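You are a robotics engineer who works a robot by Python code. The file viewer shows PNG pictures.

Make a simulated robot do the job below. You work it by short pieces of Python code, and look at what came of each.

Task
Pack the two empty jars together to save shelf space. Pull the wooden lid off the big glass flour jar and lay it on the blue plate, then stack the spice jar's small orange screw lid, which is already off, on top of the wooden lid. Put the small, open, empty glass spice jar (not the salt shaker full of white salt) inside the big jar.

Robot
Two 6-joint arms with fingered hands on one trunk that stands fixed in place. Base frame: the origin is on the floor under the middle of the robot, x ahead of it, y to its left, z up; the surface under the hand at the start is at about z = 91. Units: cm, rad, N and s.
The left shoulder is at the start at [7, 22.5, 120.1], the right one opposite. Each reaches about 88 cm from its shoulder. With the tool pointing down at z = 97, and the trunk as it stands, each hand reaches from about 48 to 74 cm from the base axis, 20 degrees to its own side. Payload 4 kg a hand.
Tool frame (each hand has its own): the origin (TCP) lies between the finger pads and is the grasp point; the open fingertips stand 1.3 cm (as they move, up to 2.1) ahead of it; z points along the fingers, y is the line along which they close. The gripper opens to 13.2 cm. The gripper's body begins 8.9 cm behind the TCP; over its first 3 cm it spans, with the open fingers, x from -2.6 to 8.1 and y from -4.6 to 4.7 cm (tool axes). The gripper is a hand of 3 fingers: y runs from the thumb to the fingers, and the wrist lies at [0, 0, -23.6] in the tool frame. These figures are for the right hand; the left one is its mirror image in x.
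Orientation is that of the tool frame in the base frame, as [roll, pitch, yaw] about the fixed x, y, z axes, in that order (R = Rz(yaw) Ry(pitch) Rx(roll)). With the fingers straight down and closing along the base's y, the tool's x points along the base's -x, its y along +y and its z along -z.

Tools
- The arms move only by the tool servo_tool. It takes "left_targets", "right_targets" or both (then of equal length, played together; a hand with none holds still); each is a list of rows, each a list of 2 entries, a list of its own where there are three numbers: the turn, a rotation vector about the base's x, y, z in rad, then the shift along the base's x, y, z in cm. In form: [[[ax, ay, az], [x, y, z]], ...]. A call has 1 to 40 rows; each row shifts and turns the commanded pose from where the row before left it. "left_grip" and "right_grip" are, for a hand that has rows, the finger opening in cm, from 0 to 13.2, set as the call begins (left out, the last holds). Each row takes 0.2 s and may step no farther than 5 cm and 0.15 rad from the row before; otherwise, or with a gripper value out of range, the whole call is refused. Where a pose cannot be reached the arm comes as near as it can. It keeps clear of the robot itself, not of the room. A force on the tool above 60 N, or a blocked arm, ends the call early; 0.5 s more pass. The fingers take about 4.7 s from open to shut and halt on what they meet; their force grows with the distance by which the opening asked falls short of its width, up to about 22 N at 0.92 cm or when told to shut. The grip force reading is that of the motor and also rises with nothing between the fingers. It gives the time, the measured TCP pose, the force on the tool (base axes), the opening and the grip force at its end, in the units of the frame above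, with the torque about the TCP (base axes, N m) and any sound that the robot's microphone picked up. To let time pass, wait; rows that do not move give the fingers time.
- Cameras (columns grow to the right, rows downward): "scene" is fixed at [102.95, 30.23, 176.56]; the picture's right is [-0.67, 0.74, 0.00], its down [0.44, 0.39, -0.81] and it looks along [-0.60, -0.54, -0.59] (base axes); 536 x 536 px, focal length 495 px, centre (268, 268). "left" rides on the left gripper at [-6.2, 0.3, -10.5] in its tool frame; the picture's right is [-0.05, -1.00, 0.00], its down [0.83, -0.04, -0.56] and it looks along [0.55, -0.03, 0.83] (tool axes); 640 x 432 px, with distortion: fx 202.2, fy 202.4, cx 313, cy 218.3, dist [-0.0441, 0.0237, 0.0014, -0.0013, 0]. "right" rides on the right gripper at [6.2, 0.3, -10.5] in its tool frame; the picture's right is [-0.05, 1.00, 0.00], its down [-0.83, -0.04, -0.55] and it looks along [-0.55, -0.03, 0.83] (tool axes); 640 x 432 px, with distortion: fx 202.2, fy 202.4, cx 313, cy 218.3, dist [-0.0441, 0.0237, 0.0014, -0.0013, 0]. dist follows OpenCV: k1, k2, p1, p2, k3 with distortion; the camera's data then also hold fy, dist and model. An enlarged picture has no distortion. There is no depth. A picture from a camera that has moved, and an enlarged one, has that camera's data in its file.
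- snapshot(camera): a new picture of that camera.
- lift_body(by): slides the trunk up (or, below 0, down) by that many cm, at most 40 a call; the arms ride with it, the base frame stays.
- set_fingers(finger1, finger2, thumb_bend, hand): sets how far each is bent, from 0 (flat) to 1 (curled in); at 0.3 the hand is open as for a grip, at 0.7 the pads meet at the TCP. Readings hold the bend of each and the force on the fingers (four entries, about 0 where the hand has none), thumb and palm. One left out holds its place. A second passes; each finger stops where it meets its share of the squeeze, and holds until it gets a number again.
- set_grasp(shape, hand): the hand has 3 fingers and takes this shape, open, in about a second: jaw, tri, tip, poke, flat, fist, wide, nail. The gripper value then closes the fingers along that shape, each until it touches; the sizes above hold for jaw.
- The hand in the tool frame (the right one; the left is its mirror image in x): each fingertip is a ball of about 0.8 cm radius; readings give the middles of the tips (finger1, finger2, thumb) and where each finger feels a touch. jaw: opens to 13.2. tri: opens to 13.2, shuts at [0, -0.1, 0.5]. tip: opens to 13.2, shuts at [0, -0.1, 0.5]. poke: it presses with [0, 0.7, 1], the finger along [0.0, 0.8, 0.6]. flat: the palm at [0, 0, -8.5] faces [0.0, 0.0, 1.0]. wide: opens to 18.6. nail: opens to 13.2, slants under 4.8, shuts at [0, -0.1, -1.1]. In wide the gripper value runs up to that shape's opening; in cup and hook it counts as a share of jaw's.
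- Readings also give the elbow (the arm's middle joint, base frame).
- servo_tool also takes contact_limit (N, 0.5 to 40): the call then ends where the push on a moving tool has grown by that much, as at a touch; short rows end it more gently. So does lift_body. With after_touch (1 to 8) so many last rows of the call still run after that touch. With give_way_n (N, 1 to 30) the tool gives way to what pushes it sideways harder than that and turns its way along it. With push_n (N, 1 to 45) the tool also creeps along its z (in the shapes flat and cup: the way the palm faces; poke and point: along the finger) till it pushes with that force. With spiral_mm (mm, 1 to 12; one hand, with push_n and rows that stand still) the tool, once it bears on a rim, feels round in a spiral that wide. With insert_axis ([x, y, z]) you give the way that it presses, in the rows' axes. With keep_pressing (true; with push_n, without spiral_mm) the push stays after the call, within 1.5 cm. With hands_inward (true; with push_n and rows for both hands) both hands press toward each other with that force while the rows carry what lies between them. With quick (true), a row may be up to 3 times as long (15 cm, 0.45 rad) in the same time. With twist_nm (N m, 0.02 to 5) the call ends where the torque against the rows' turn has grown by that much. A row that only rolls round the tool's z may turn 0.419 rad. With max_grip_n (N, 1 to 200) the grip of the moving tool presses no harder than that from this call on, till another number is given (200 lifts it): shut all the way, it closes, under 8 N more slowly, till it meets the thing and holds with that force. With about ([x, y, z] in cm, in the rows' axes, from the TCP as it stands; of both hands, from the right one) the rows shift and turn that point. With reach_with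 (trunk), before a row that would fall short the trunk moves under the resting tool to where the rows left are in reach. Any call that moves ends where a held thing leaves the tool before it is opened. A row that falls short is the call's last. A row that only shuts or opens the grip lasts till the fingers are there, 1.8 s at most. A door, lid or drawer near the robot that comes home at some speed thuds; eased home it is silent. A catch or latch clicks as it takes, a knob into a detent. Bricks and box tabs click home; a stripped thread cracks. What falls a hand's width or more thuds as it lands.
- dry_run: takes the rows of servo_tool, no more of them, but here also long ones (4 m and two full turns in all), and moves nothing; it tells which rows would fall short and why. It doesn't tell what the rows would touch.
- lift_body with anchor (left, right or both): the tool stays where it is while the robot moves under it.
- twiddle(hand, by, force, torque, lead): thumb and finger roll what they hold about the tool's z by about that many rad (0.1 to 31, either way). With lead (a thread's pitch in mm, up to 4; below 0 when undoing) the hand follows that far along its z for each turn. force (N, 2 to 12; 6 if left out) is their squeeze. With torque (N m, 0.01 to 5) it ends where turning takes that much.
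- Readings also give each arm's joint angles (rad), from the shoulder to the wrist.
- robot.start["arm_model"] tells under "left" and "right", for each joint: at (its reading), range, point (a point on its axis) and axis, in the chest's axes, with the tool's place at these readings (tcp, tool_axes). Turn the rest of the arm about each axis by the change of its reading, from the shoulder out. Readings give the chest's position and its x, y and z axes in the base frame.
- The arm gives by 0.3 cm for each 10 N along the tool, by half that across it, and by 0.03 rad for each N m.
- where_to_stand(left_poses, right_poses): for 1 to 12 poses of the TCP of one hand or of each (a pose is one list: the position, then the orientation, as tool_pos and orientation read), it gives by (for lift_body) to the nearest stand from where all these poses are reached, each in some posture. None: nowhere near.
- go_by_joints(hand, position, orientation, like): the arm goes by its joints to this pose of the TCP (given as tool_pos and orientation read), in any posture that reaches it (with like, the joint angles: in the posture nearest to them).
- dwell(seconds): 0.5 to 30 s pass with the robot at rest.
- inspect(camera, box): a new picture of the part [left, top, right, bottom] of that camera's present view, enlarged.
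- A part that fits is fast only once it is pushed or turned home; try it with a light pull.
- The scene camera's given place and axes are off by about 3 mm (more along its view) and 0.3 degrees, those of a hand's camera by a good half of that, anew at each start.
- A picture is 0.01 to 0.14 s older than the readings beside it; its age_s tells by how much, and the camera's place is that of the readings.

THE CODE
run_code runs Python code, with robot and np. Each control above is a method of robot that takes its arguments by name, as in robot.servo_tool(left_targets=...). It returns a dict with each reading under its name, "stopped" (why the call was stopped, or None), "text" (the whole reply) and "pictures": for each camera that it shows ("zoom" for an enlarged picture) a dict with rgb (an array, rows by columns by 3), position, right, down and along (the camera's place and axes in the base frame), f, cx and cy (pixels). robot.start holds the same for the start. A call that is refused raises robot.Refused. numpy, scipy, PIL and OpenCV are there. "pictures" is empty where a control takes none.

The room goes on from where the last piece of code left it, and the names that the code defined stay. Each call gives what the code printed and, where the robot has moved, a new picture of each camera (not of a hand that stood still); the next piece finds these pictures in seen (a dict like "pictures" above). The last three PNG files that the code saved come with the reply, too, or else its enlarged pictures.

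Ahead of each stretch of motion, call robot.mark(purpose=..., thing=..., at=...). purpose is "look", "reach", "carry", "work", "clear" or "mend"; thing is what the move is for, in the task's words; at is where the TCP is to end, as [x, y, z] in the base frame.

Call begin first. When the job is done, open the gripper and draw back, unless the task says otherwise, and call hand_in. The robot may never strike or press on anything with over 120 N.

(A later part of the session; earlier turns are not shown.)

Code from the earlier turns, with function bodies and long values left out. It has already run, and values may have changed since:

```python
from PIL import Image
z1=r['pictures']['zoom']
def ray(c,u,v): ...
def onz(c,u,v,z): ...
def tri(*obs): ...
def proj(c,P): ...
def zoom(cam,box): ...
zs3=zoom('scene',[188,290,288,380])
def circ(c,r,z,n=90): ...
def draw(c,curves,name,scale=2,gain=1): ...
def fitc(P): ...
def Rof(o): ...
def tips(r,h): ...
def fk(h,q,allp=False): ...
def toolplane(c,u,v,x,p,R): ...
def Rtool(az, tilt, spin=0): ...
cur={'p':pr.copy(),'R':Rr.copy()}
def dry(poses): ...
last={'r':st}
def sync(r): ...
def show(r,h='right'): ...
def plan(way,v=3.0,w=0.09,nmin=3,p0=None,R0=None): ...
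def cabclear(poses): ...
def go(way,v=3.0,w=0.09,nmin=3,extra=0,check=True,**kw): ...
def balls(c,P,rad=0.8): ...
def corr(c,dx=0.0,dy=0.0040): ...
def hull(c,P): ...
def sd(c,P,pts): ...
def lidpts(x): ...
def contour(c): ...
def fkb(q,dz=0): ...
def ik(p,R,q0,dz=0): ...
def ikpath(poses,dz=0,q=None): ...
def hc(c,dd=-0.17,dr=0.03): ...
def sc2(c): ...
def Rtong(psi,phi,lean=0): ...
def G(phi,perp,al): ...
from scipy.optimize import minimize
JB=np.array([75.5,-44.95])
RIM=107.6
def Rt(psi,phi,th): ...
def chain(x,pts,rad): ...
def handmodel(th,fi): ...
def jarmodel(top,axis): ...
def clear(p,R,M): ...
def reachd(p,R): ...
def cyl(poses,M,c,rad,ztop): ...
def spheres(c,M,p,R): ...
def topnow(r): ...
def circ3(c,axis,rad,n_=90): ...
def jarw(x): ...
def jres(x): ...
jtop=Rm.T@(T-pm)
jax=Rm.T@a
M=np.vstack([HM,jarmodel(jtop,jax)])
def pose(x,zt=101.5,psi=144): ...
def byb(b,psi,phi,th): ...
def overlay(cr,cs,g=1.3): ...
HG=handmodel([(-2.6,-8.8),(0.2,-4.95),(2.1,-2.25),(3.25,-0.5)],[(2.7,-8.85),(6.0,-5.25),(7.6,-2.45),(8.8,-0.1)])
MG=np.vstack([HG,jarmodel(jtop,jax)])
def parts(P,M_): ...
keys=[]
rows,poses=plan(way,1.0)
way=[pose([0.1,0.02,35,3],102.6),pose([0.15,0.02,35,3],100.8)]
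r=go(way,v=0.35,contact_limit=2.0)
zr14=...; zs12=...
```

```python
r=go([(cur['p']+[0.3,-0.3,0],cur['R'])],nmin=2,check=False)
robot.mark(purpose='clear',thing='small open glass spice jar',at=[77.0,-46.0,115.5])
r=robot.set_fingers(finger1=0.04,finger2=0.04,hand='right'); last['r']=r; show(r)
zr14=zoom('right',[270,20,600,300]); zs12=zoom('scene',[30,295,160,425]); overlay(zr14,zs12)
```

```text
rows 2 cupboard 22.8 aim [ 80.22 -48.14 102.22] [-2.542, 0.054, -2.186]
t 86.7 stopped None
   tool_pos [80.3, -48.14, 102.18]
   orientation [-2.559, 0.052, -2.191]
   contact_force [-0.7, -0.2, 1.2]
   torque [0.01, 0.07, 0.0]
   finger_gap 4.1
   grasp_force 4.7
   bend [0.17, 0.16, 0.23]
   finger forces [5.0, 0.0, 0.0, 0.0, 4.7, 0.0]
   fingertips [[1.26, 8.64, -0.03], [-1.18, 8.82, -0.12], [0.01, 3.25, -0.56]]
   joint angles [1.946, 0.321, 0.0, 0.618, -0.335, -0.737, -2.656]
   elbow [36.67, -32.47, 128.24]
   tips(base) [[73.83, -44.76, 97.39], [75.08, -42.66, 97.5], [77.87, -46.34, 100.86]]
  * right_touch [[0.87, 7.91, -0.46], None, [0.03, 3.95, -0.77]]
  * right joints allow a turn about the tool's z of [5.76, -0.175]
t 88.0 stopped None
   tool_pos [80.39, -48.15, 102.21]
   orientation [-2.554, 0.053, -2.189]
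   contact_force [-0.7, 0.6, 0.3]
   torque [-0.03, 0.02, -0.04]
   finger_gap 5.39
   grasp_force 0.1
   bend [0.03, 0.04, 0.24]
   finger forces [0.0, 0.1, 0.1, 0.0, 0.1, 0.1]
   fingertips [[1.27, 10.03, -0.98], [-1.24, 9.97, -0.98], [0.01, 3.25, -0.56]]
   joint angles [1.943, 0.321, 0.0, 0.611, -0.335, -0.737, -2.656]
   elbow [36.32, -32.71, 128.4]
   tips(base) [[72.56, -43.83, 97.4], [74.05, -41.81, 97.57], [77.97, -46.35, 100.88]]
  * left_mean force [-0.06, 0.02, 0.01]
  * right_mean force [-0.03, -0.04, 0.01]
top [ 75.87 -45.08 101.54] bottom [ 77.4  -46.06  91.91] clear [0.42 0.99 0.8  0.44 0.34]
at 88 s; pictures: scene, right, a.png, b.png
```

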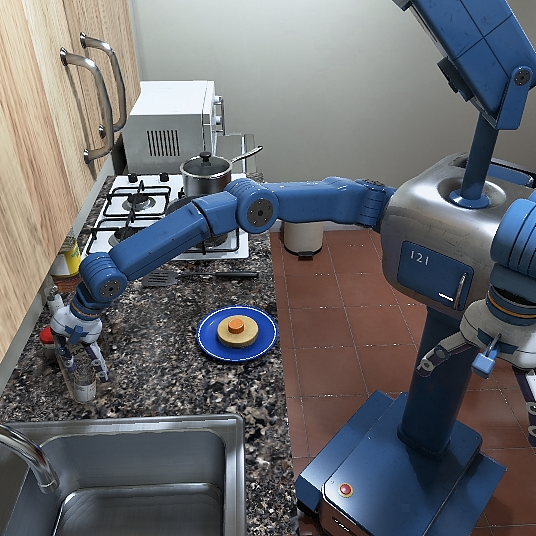

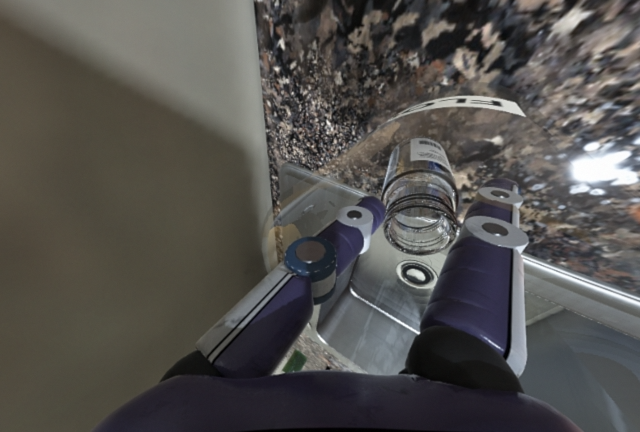

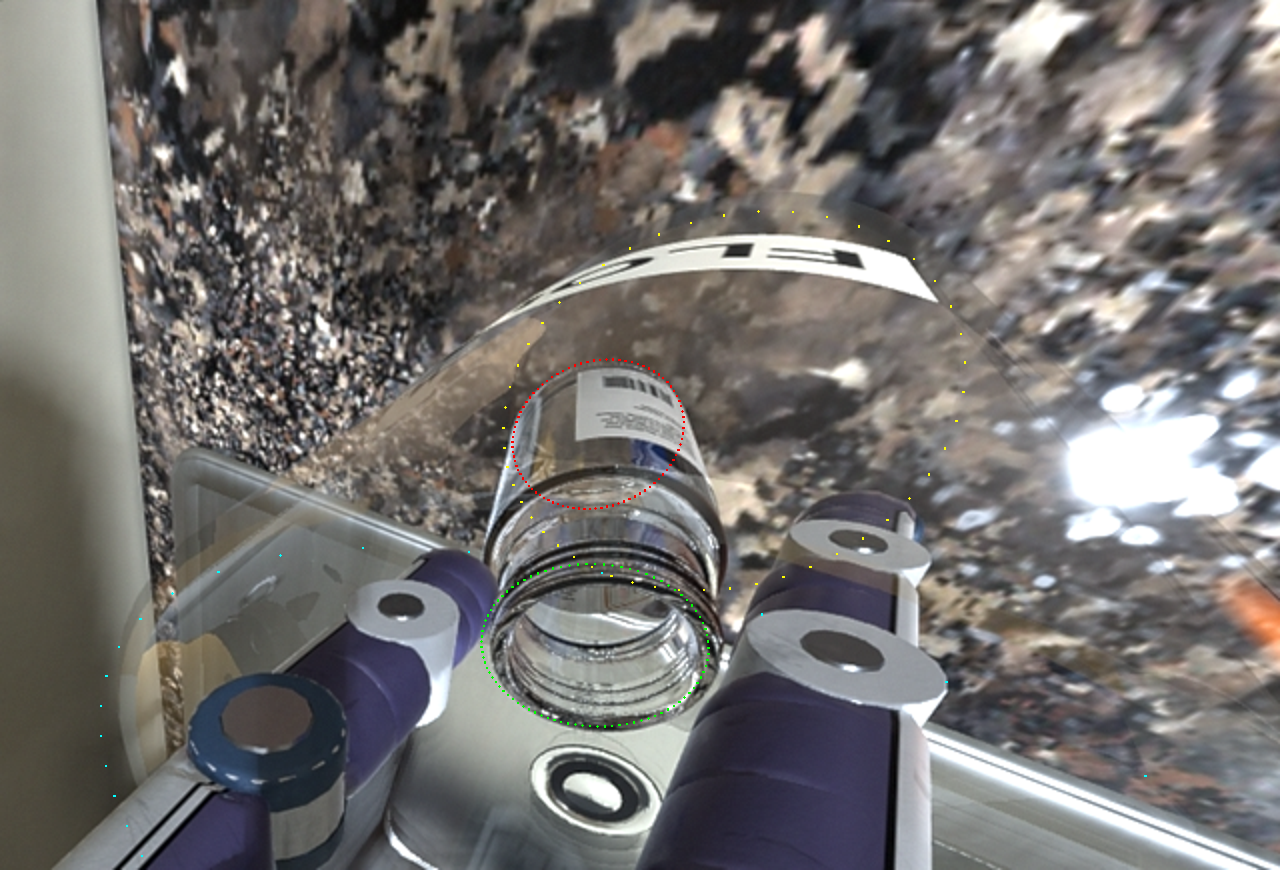

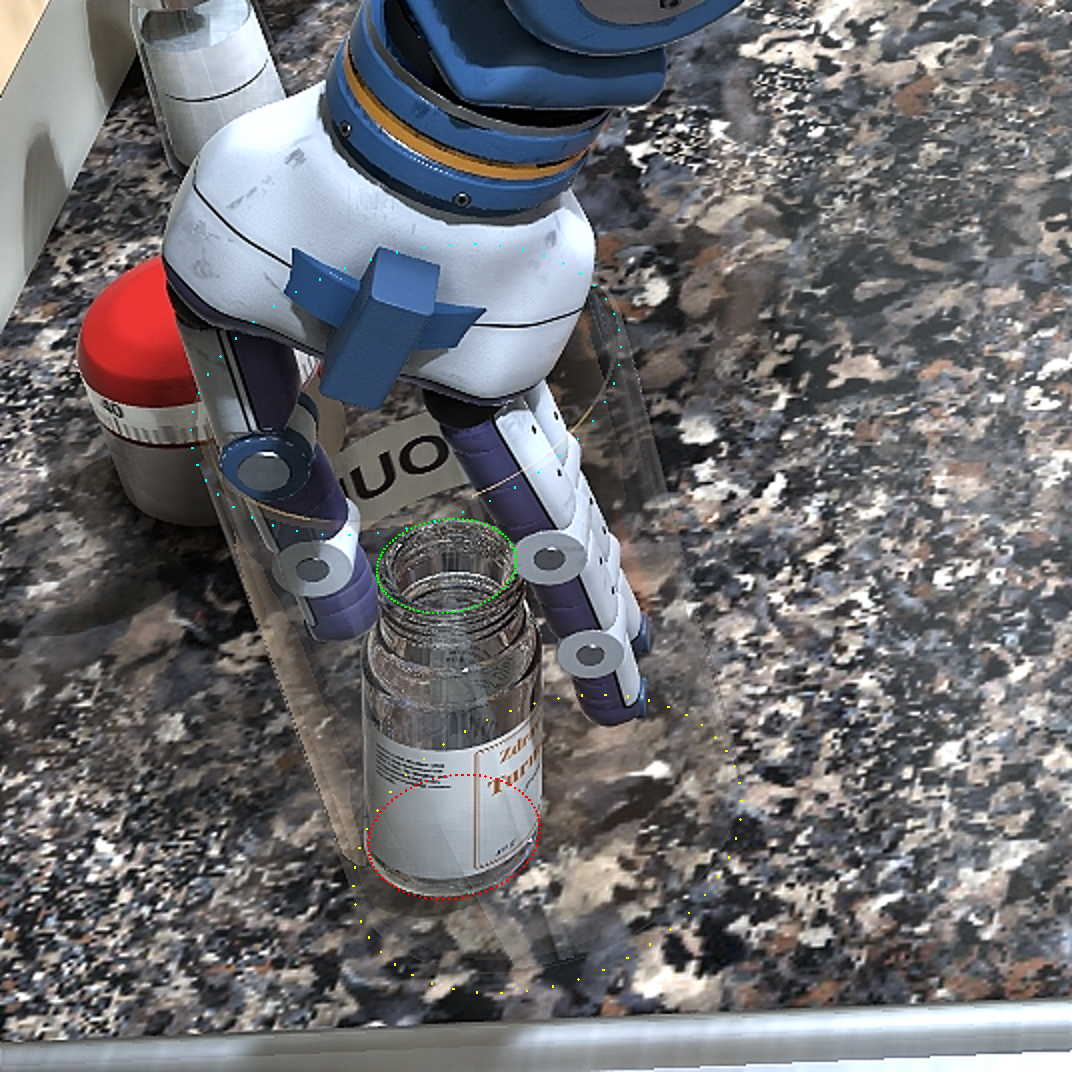

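```python
sync(last['r'])
HR=handmodel([(-2.6,-8.8),(0.15,-4.95),(2.05,-2.25),(3.3,-0.55)],[(2.7,-8.85),(6.15,-5.35),(8.2,-2.9),(10.05,-1.0)])
way=[pose([0.33,-0.13,34.6,3],104),pose([0.25,-0.1,36.3,3],108),pose([0.1,-0.05,39,3],113.8)]
rows,poses=plan(way,1.0); print(np.array([clear(*P,HR).min() for P in poses]),np.array([reachd(*P) for P in poses]),cabclear(poses).min())
if min(clear(*P,HR).min() for P in poses)>0.25:
    r=go(way,v=1.0,contact_limit=3.0,check=False)
    zr14=zoom('right',[300,20,600,280]); zs12=zoom('scene',[30,295,160,425])
```

```text
[0.3  0.31 0.32 0.34 0.35 0.36 0.37 0.38 0.39 0.4  0.41 0.42 0.68 1.18
 1.47] [64.93 64.86 64.78 64.7  64.62 64.55 64.49 64.44 64.4  64.36 64.34 64.32
 64.31 64.31 64.31] 11.209265051290544
rows 15 cupboard 11.2 aim [ 80.   -48.08 114.98] [-2.461, 0.052, -2.199]
t 94.1 stopped None
   tool_pos [80.08, -48.37, 114.86]
   orientation [-2.451, 0.06, -2.199]
   contact_force [0.0, 0.0, 0.7]
   torque [0.02, 0.04, -0.03]
   finger_gap 5.34
   grasp_force 0.0
   bend [0.05, 0.04, 0.24]
   finger forces [0.1, 0.0, 0.0, 0.0, 0.0, 0.0]
   fingertips [[1.27, 10.03, -0.98], [-1.24, 9.97, -0.98], [0.01, 3.25, -0.56]]
   joint angles [2.18, 0.311, 0.0, 0.707, -0.459, -0.789, -2.594]
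   elbow [33.85, -32.31, 135.11]
   tips(base) [[72.77, -44.21, 109.16], [74.28, -42.21, 109.35], [77.82, -46.62, 113.22]]
  * right joints allow a turn about the tool's z of [5.585, -0.349]
at 94 s; pictures: scene, right, 213_zoom.png, 214_zoom.png
```

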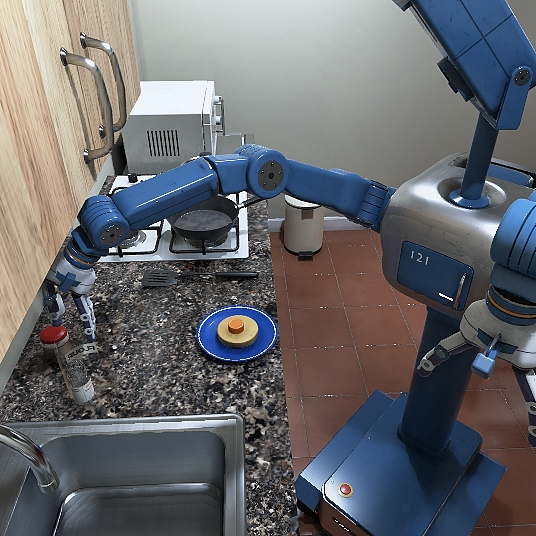

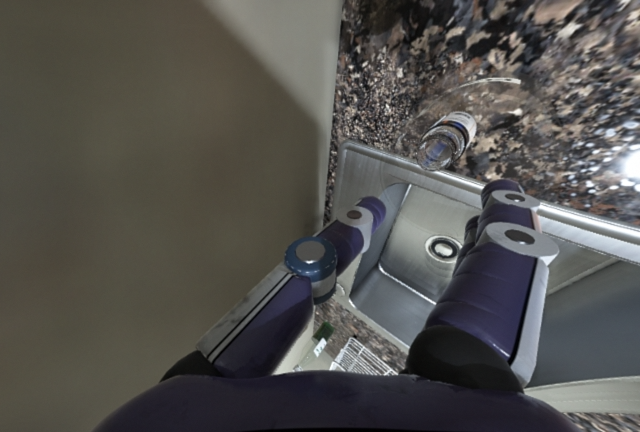

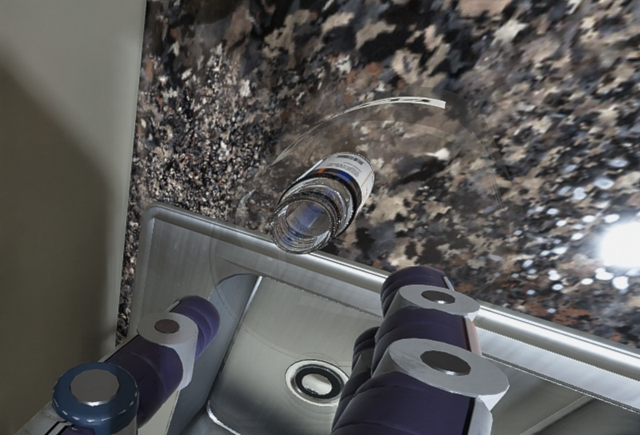

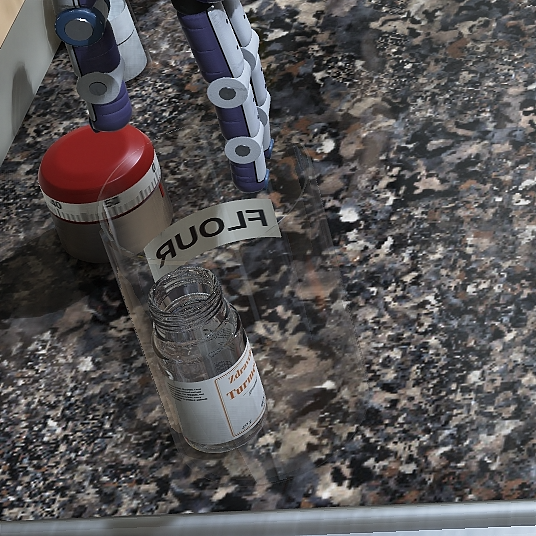

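```python
robot.mark(purpose='clear',thing='big glass flour jar',at=[63,-41,116])
r=go([(cur['p']+[-3,1.2,1.4],cur['R']),([63,-41,116],Rt(138,25,2))],v=3.0)
if r and not r['stopped']:
    r=robot.set_grasp(shape='jaw',hand='right'); last['r']=r; print(r['right_finger_gap'],r['right_shape'])
f1=zoom('scene',[20,270,200,450]); f2=zoom('scene',[188,290,288,380])
Image.fromarray(np.hstack([z1['rgb'],f1['rgb']])).save('a.png'); Image.fromarray(np.hstack([zs3['rgb'],f2['rgb']])).save('b.png')
```

```text
rows 8 cupboard 9.7 aim [ 63. -41. 116.] [-2.705, 0.035, -2.304]
t 96.6 stopped None
   tool_pos [63.17, -41.23, 115.77]
   orientation [-2.68, 0.042, -2.301]
   contact_force [0.8, 0.1, -0.4]
   torque [0.03, -0.01, -0.01]
   finger_gap 5.34
   grasp_force 0.2
   bend [0.05, 0.04, 0.24]
   finger forces [0.1, 0.0, 0.0, 0.0, 0.0, 0.1]
   fingertips [[1.27, 10.03, -0.98], [-1.24, 9.97, -0.98], [0.01, 3.25, -0.56]]
   joint angles [2.744, 0.349, 0.0, 1.541, -0.709, -0.834, -2.213]
   elbow [21.58, -33.51, 146.85]
   tips(base) [[55.41, -35.78, 112.13], [57.12, -33.95, 112.26], [60.84, -39.1, 114.82]]
  * right joints allow a turn about the tool's z of [5.236, -0.698]
13.12 jaw
at 98 s; pictures: scene, right, a.png, b.png
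```

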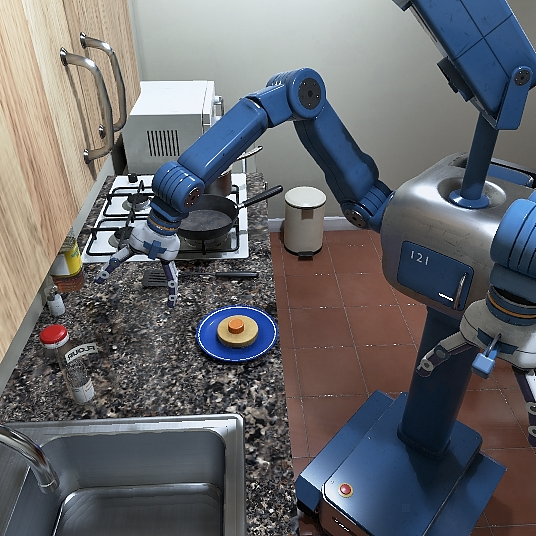

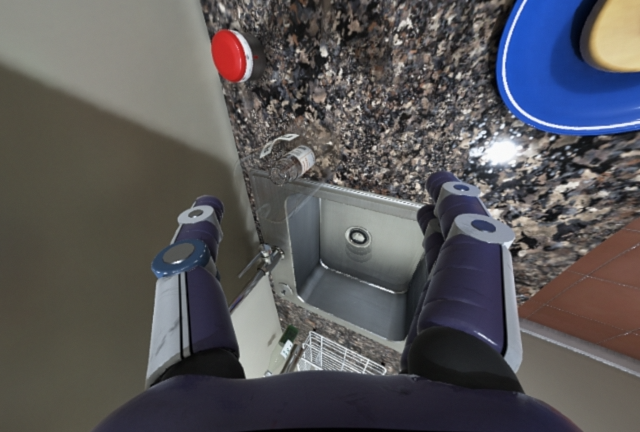

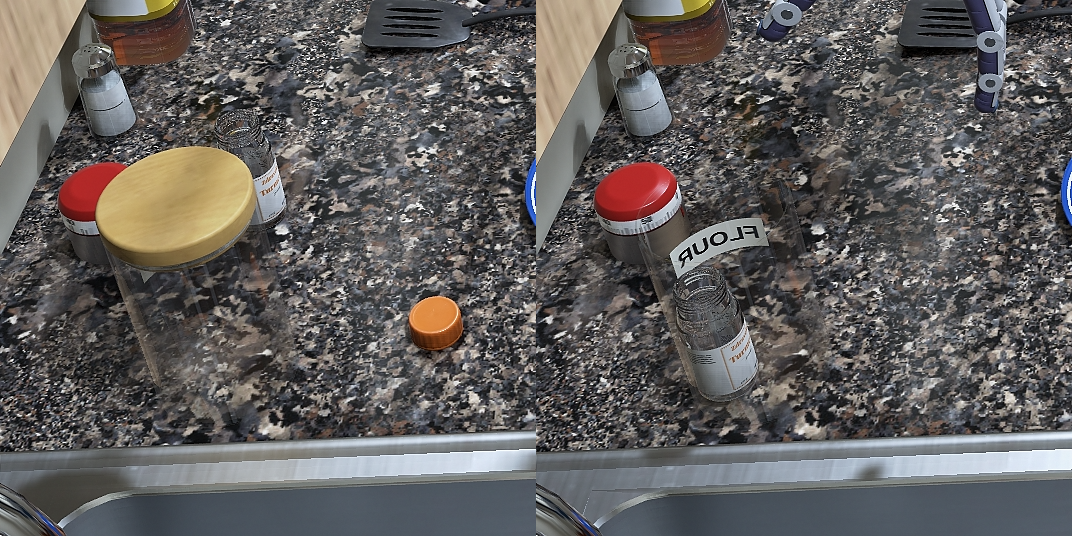

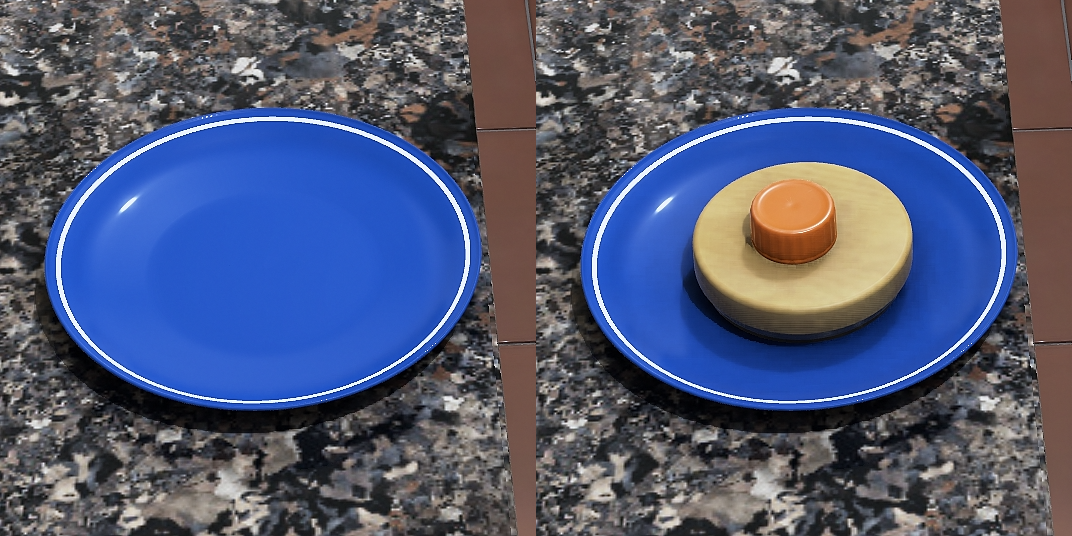

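Request:
hand_in()

```text
Handed in.
```

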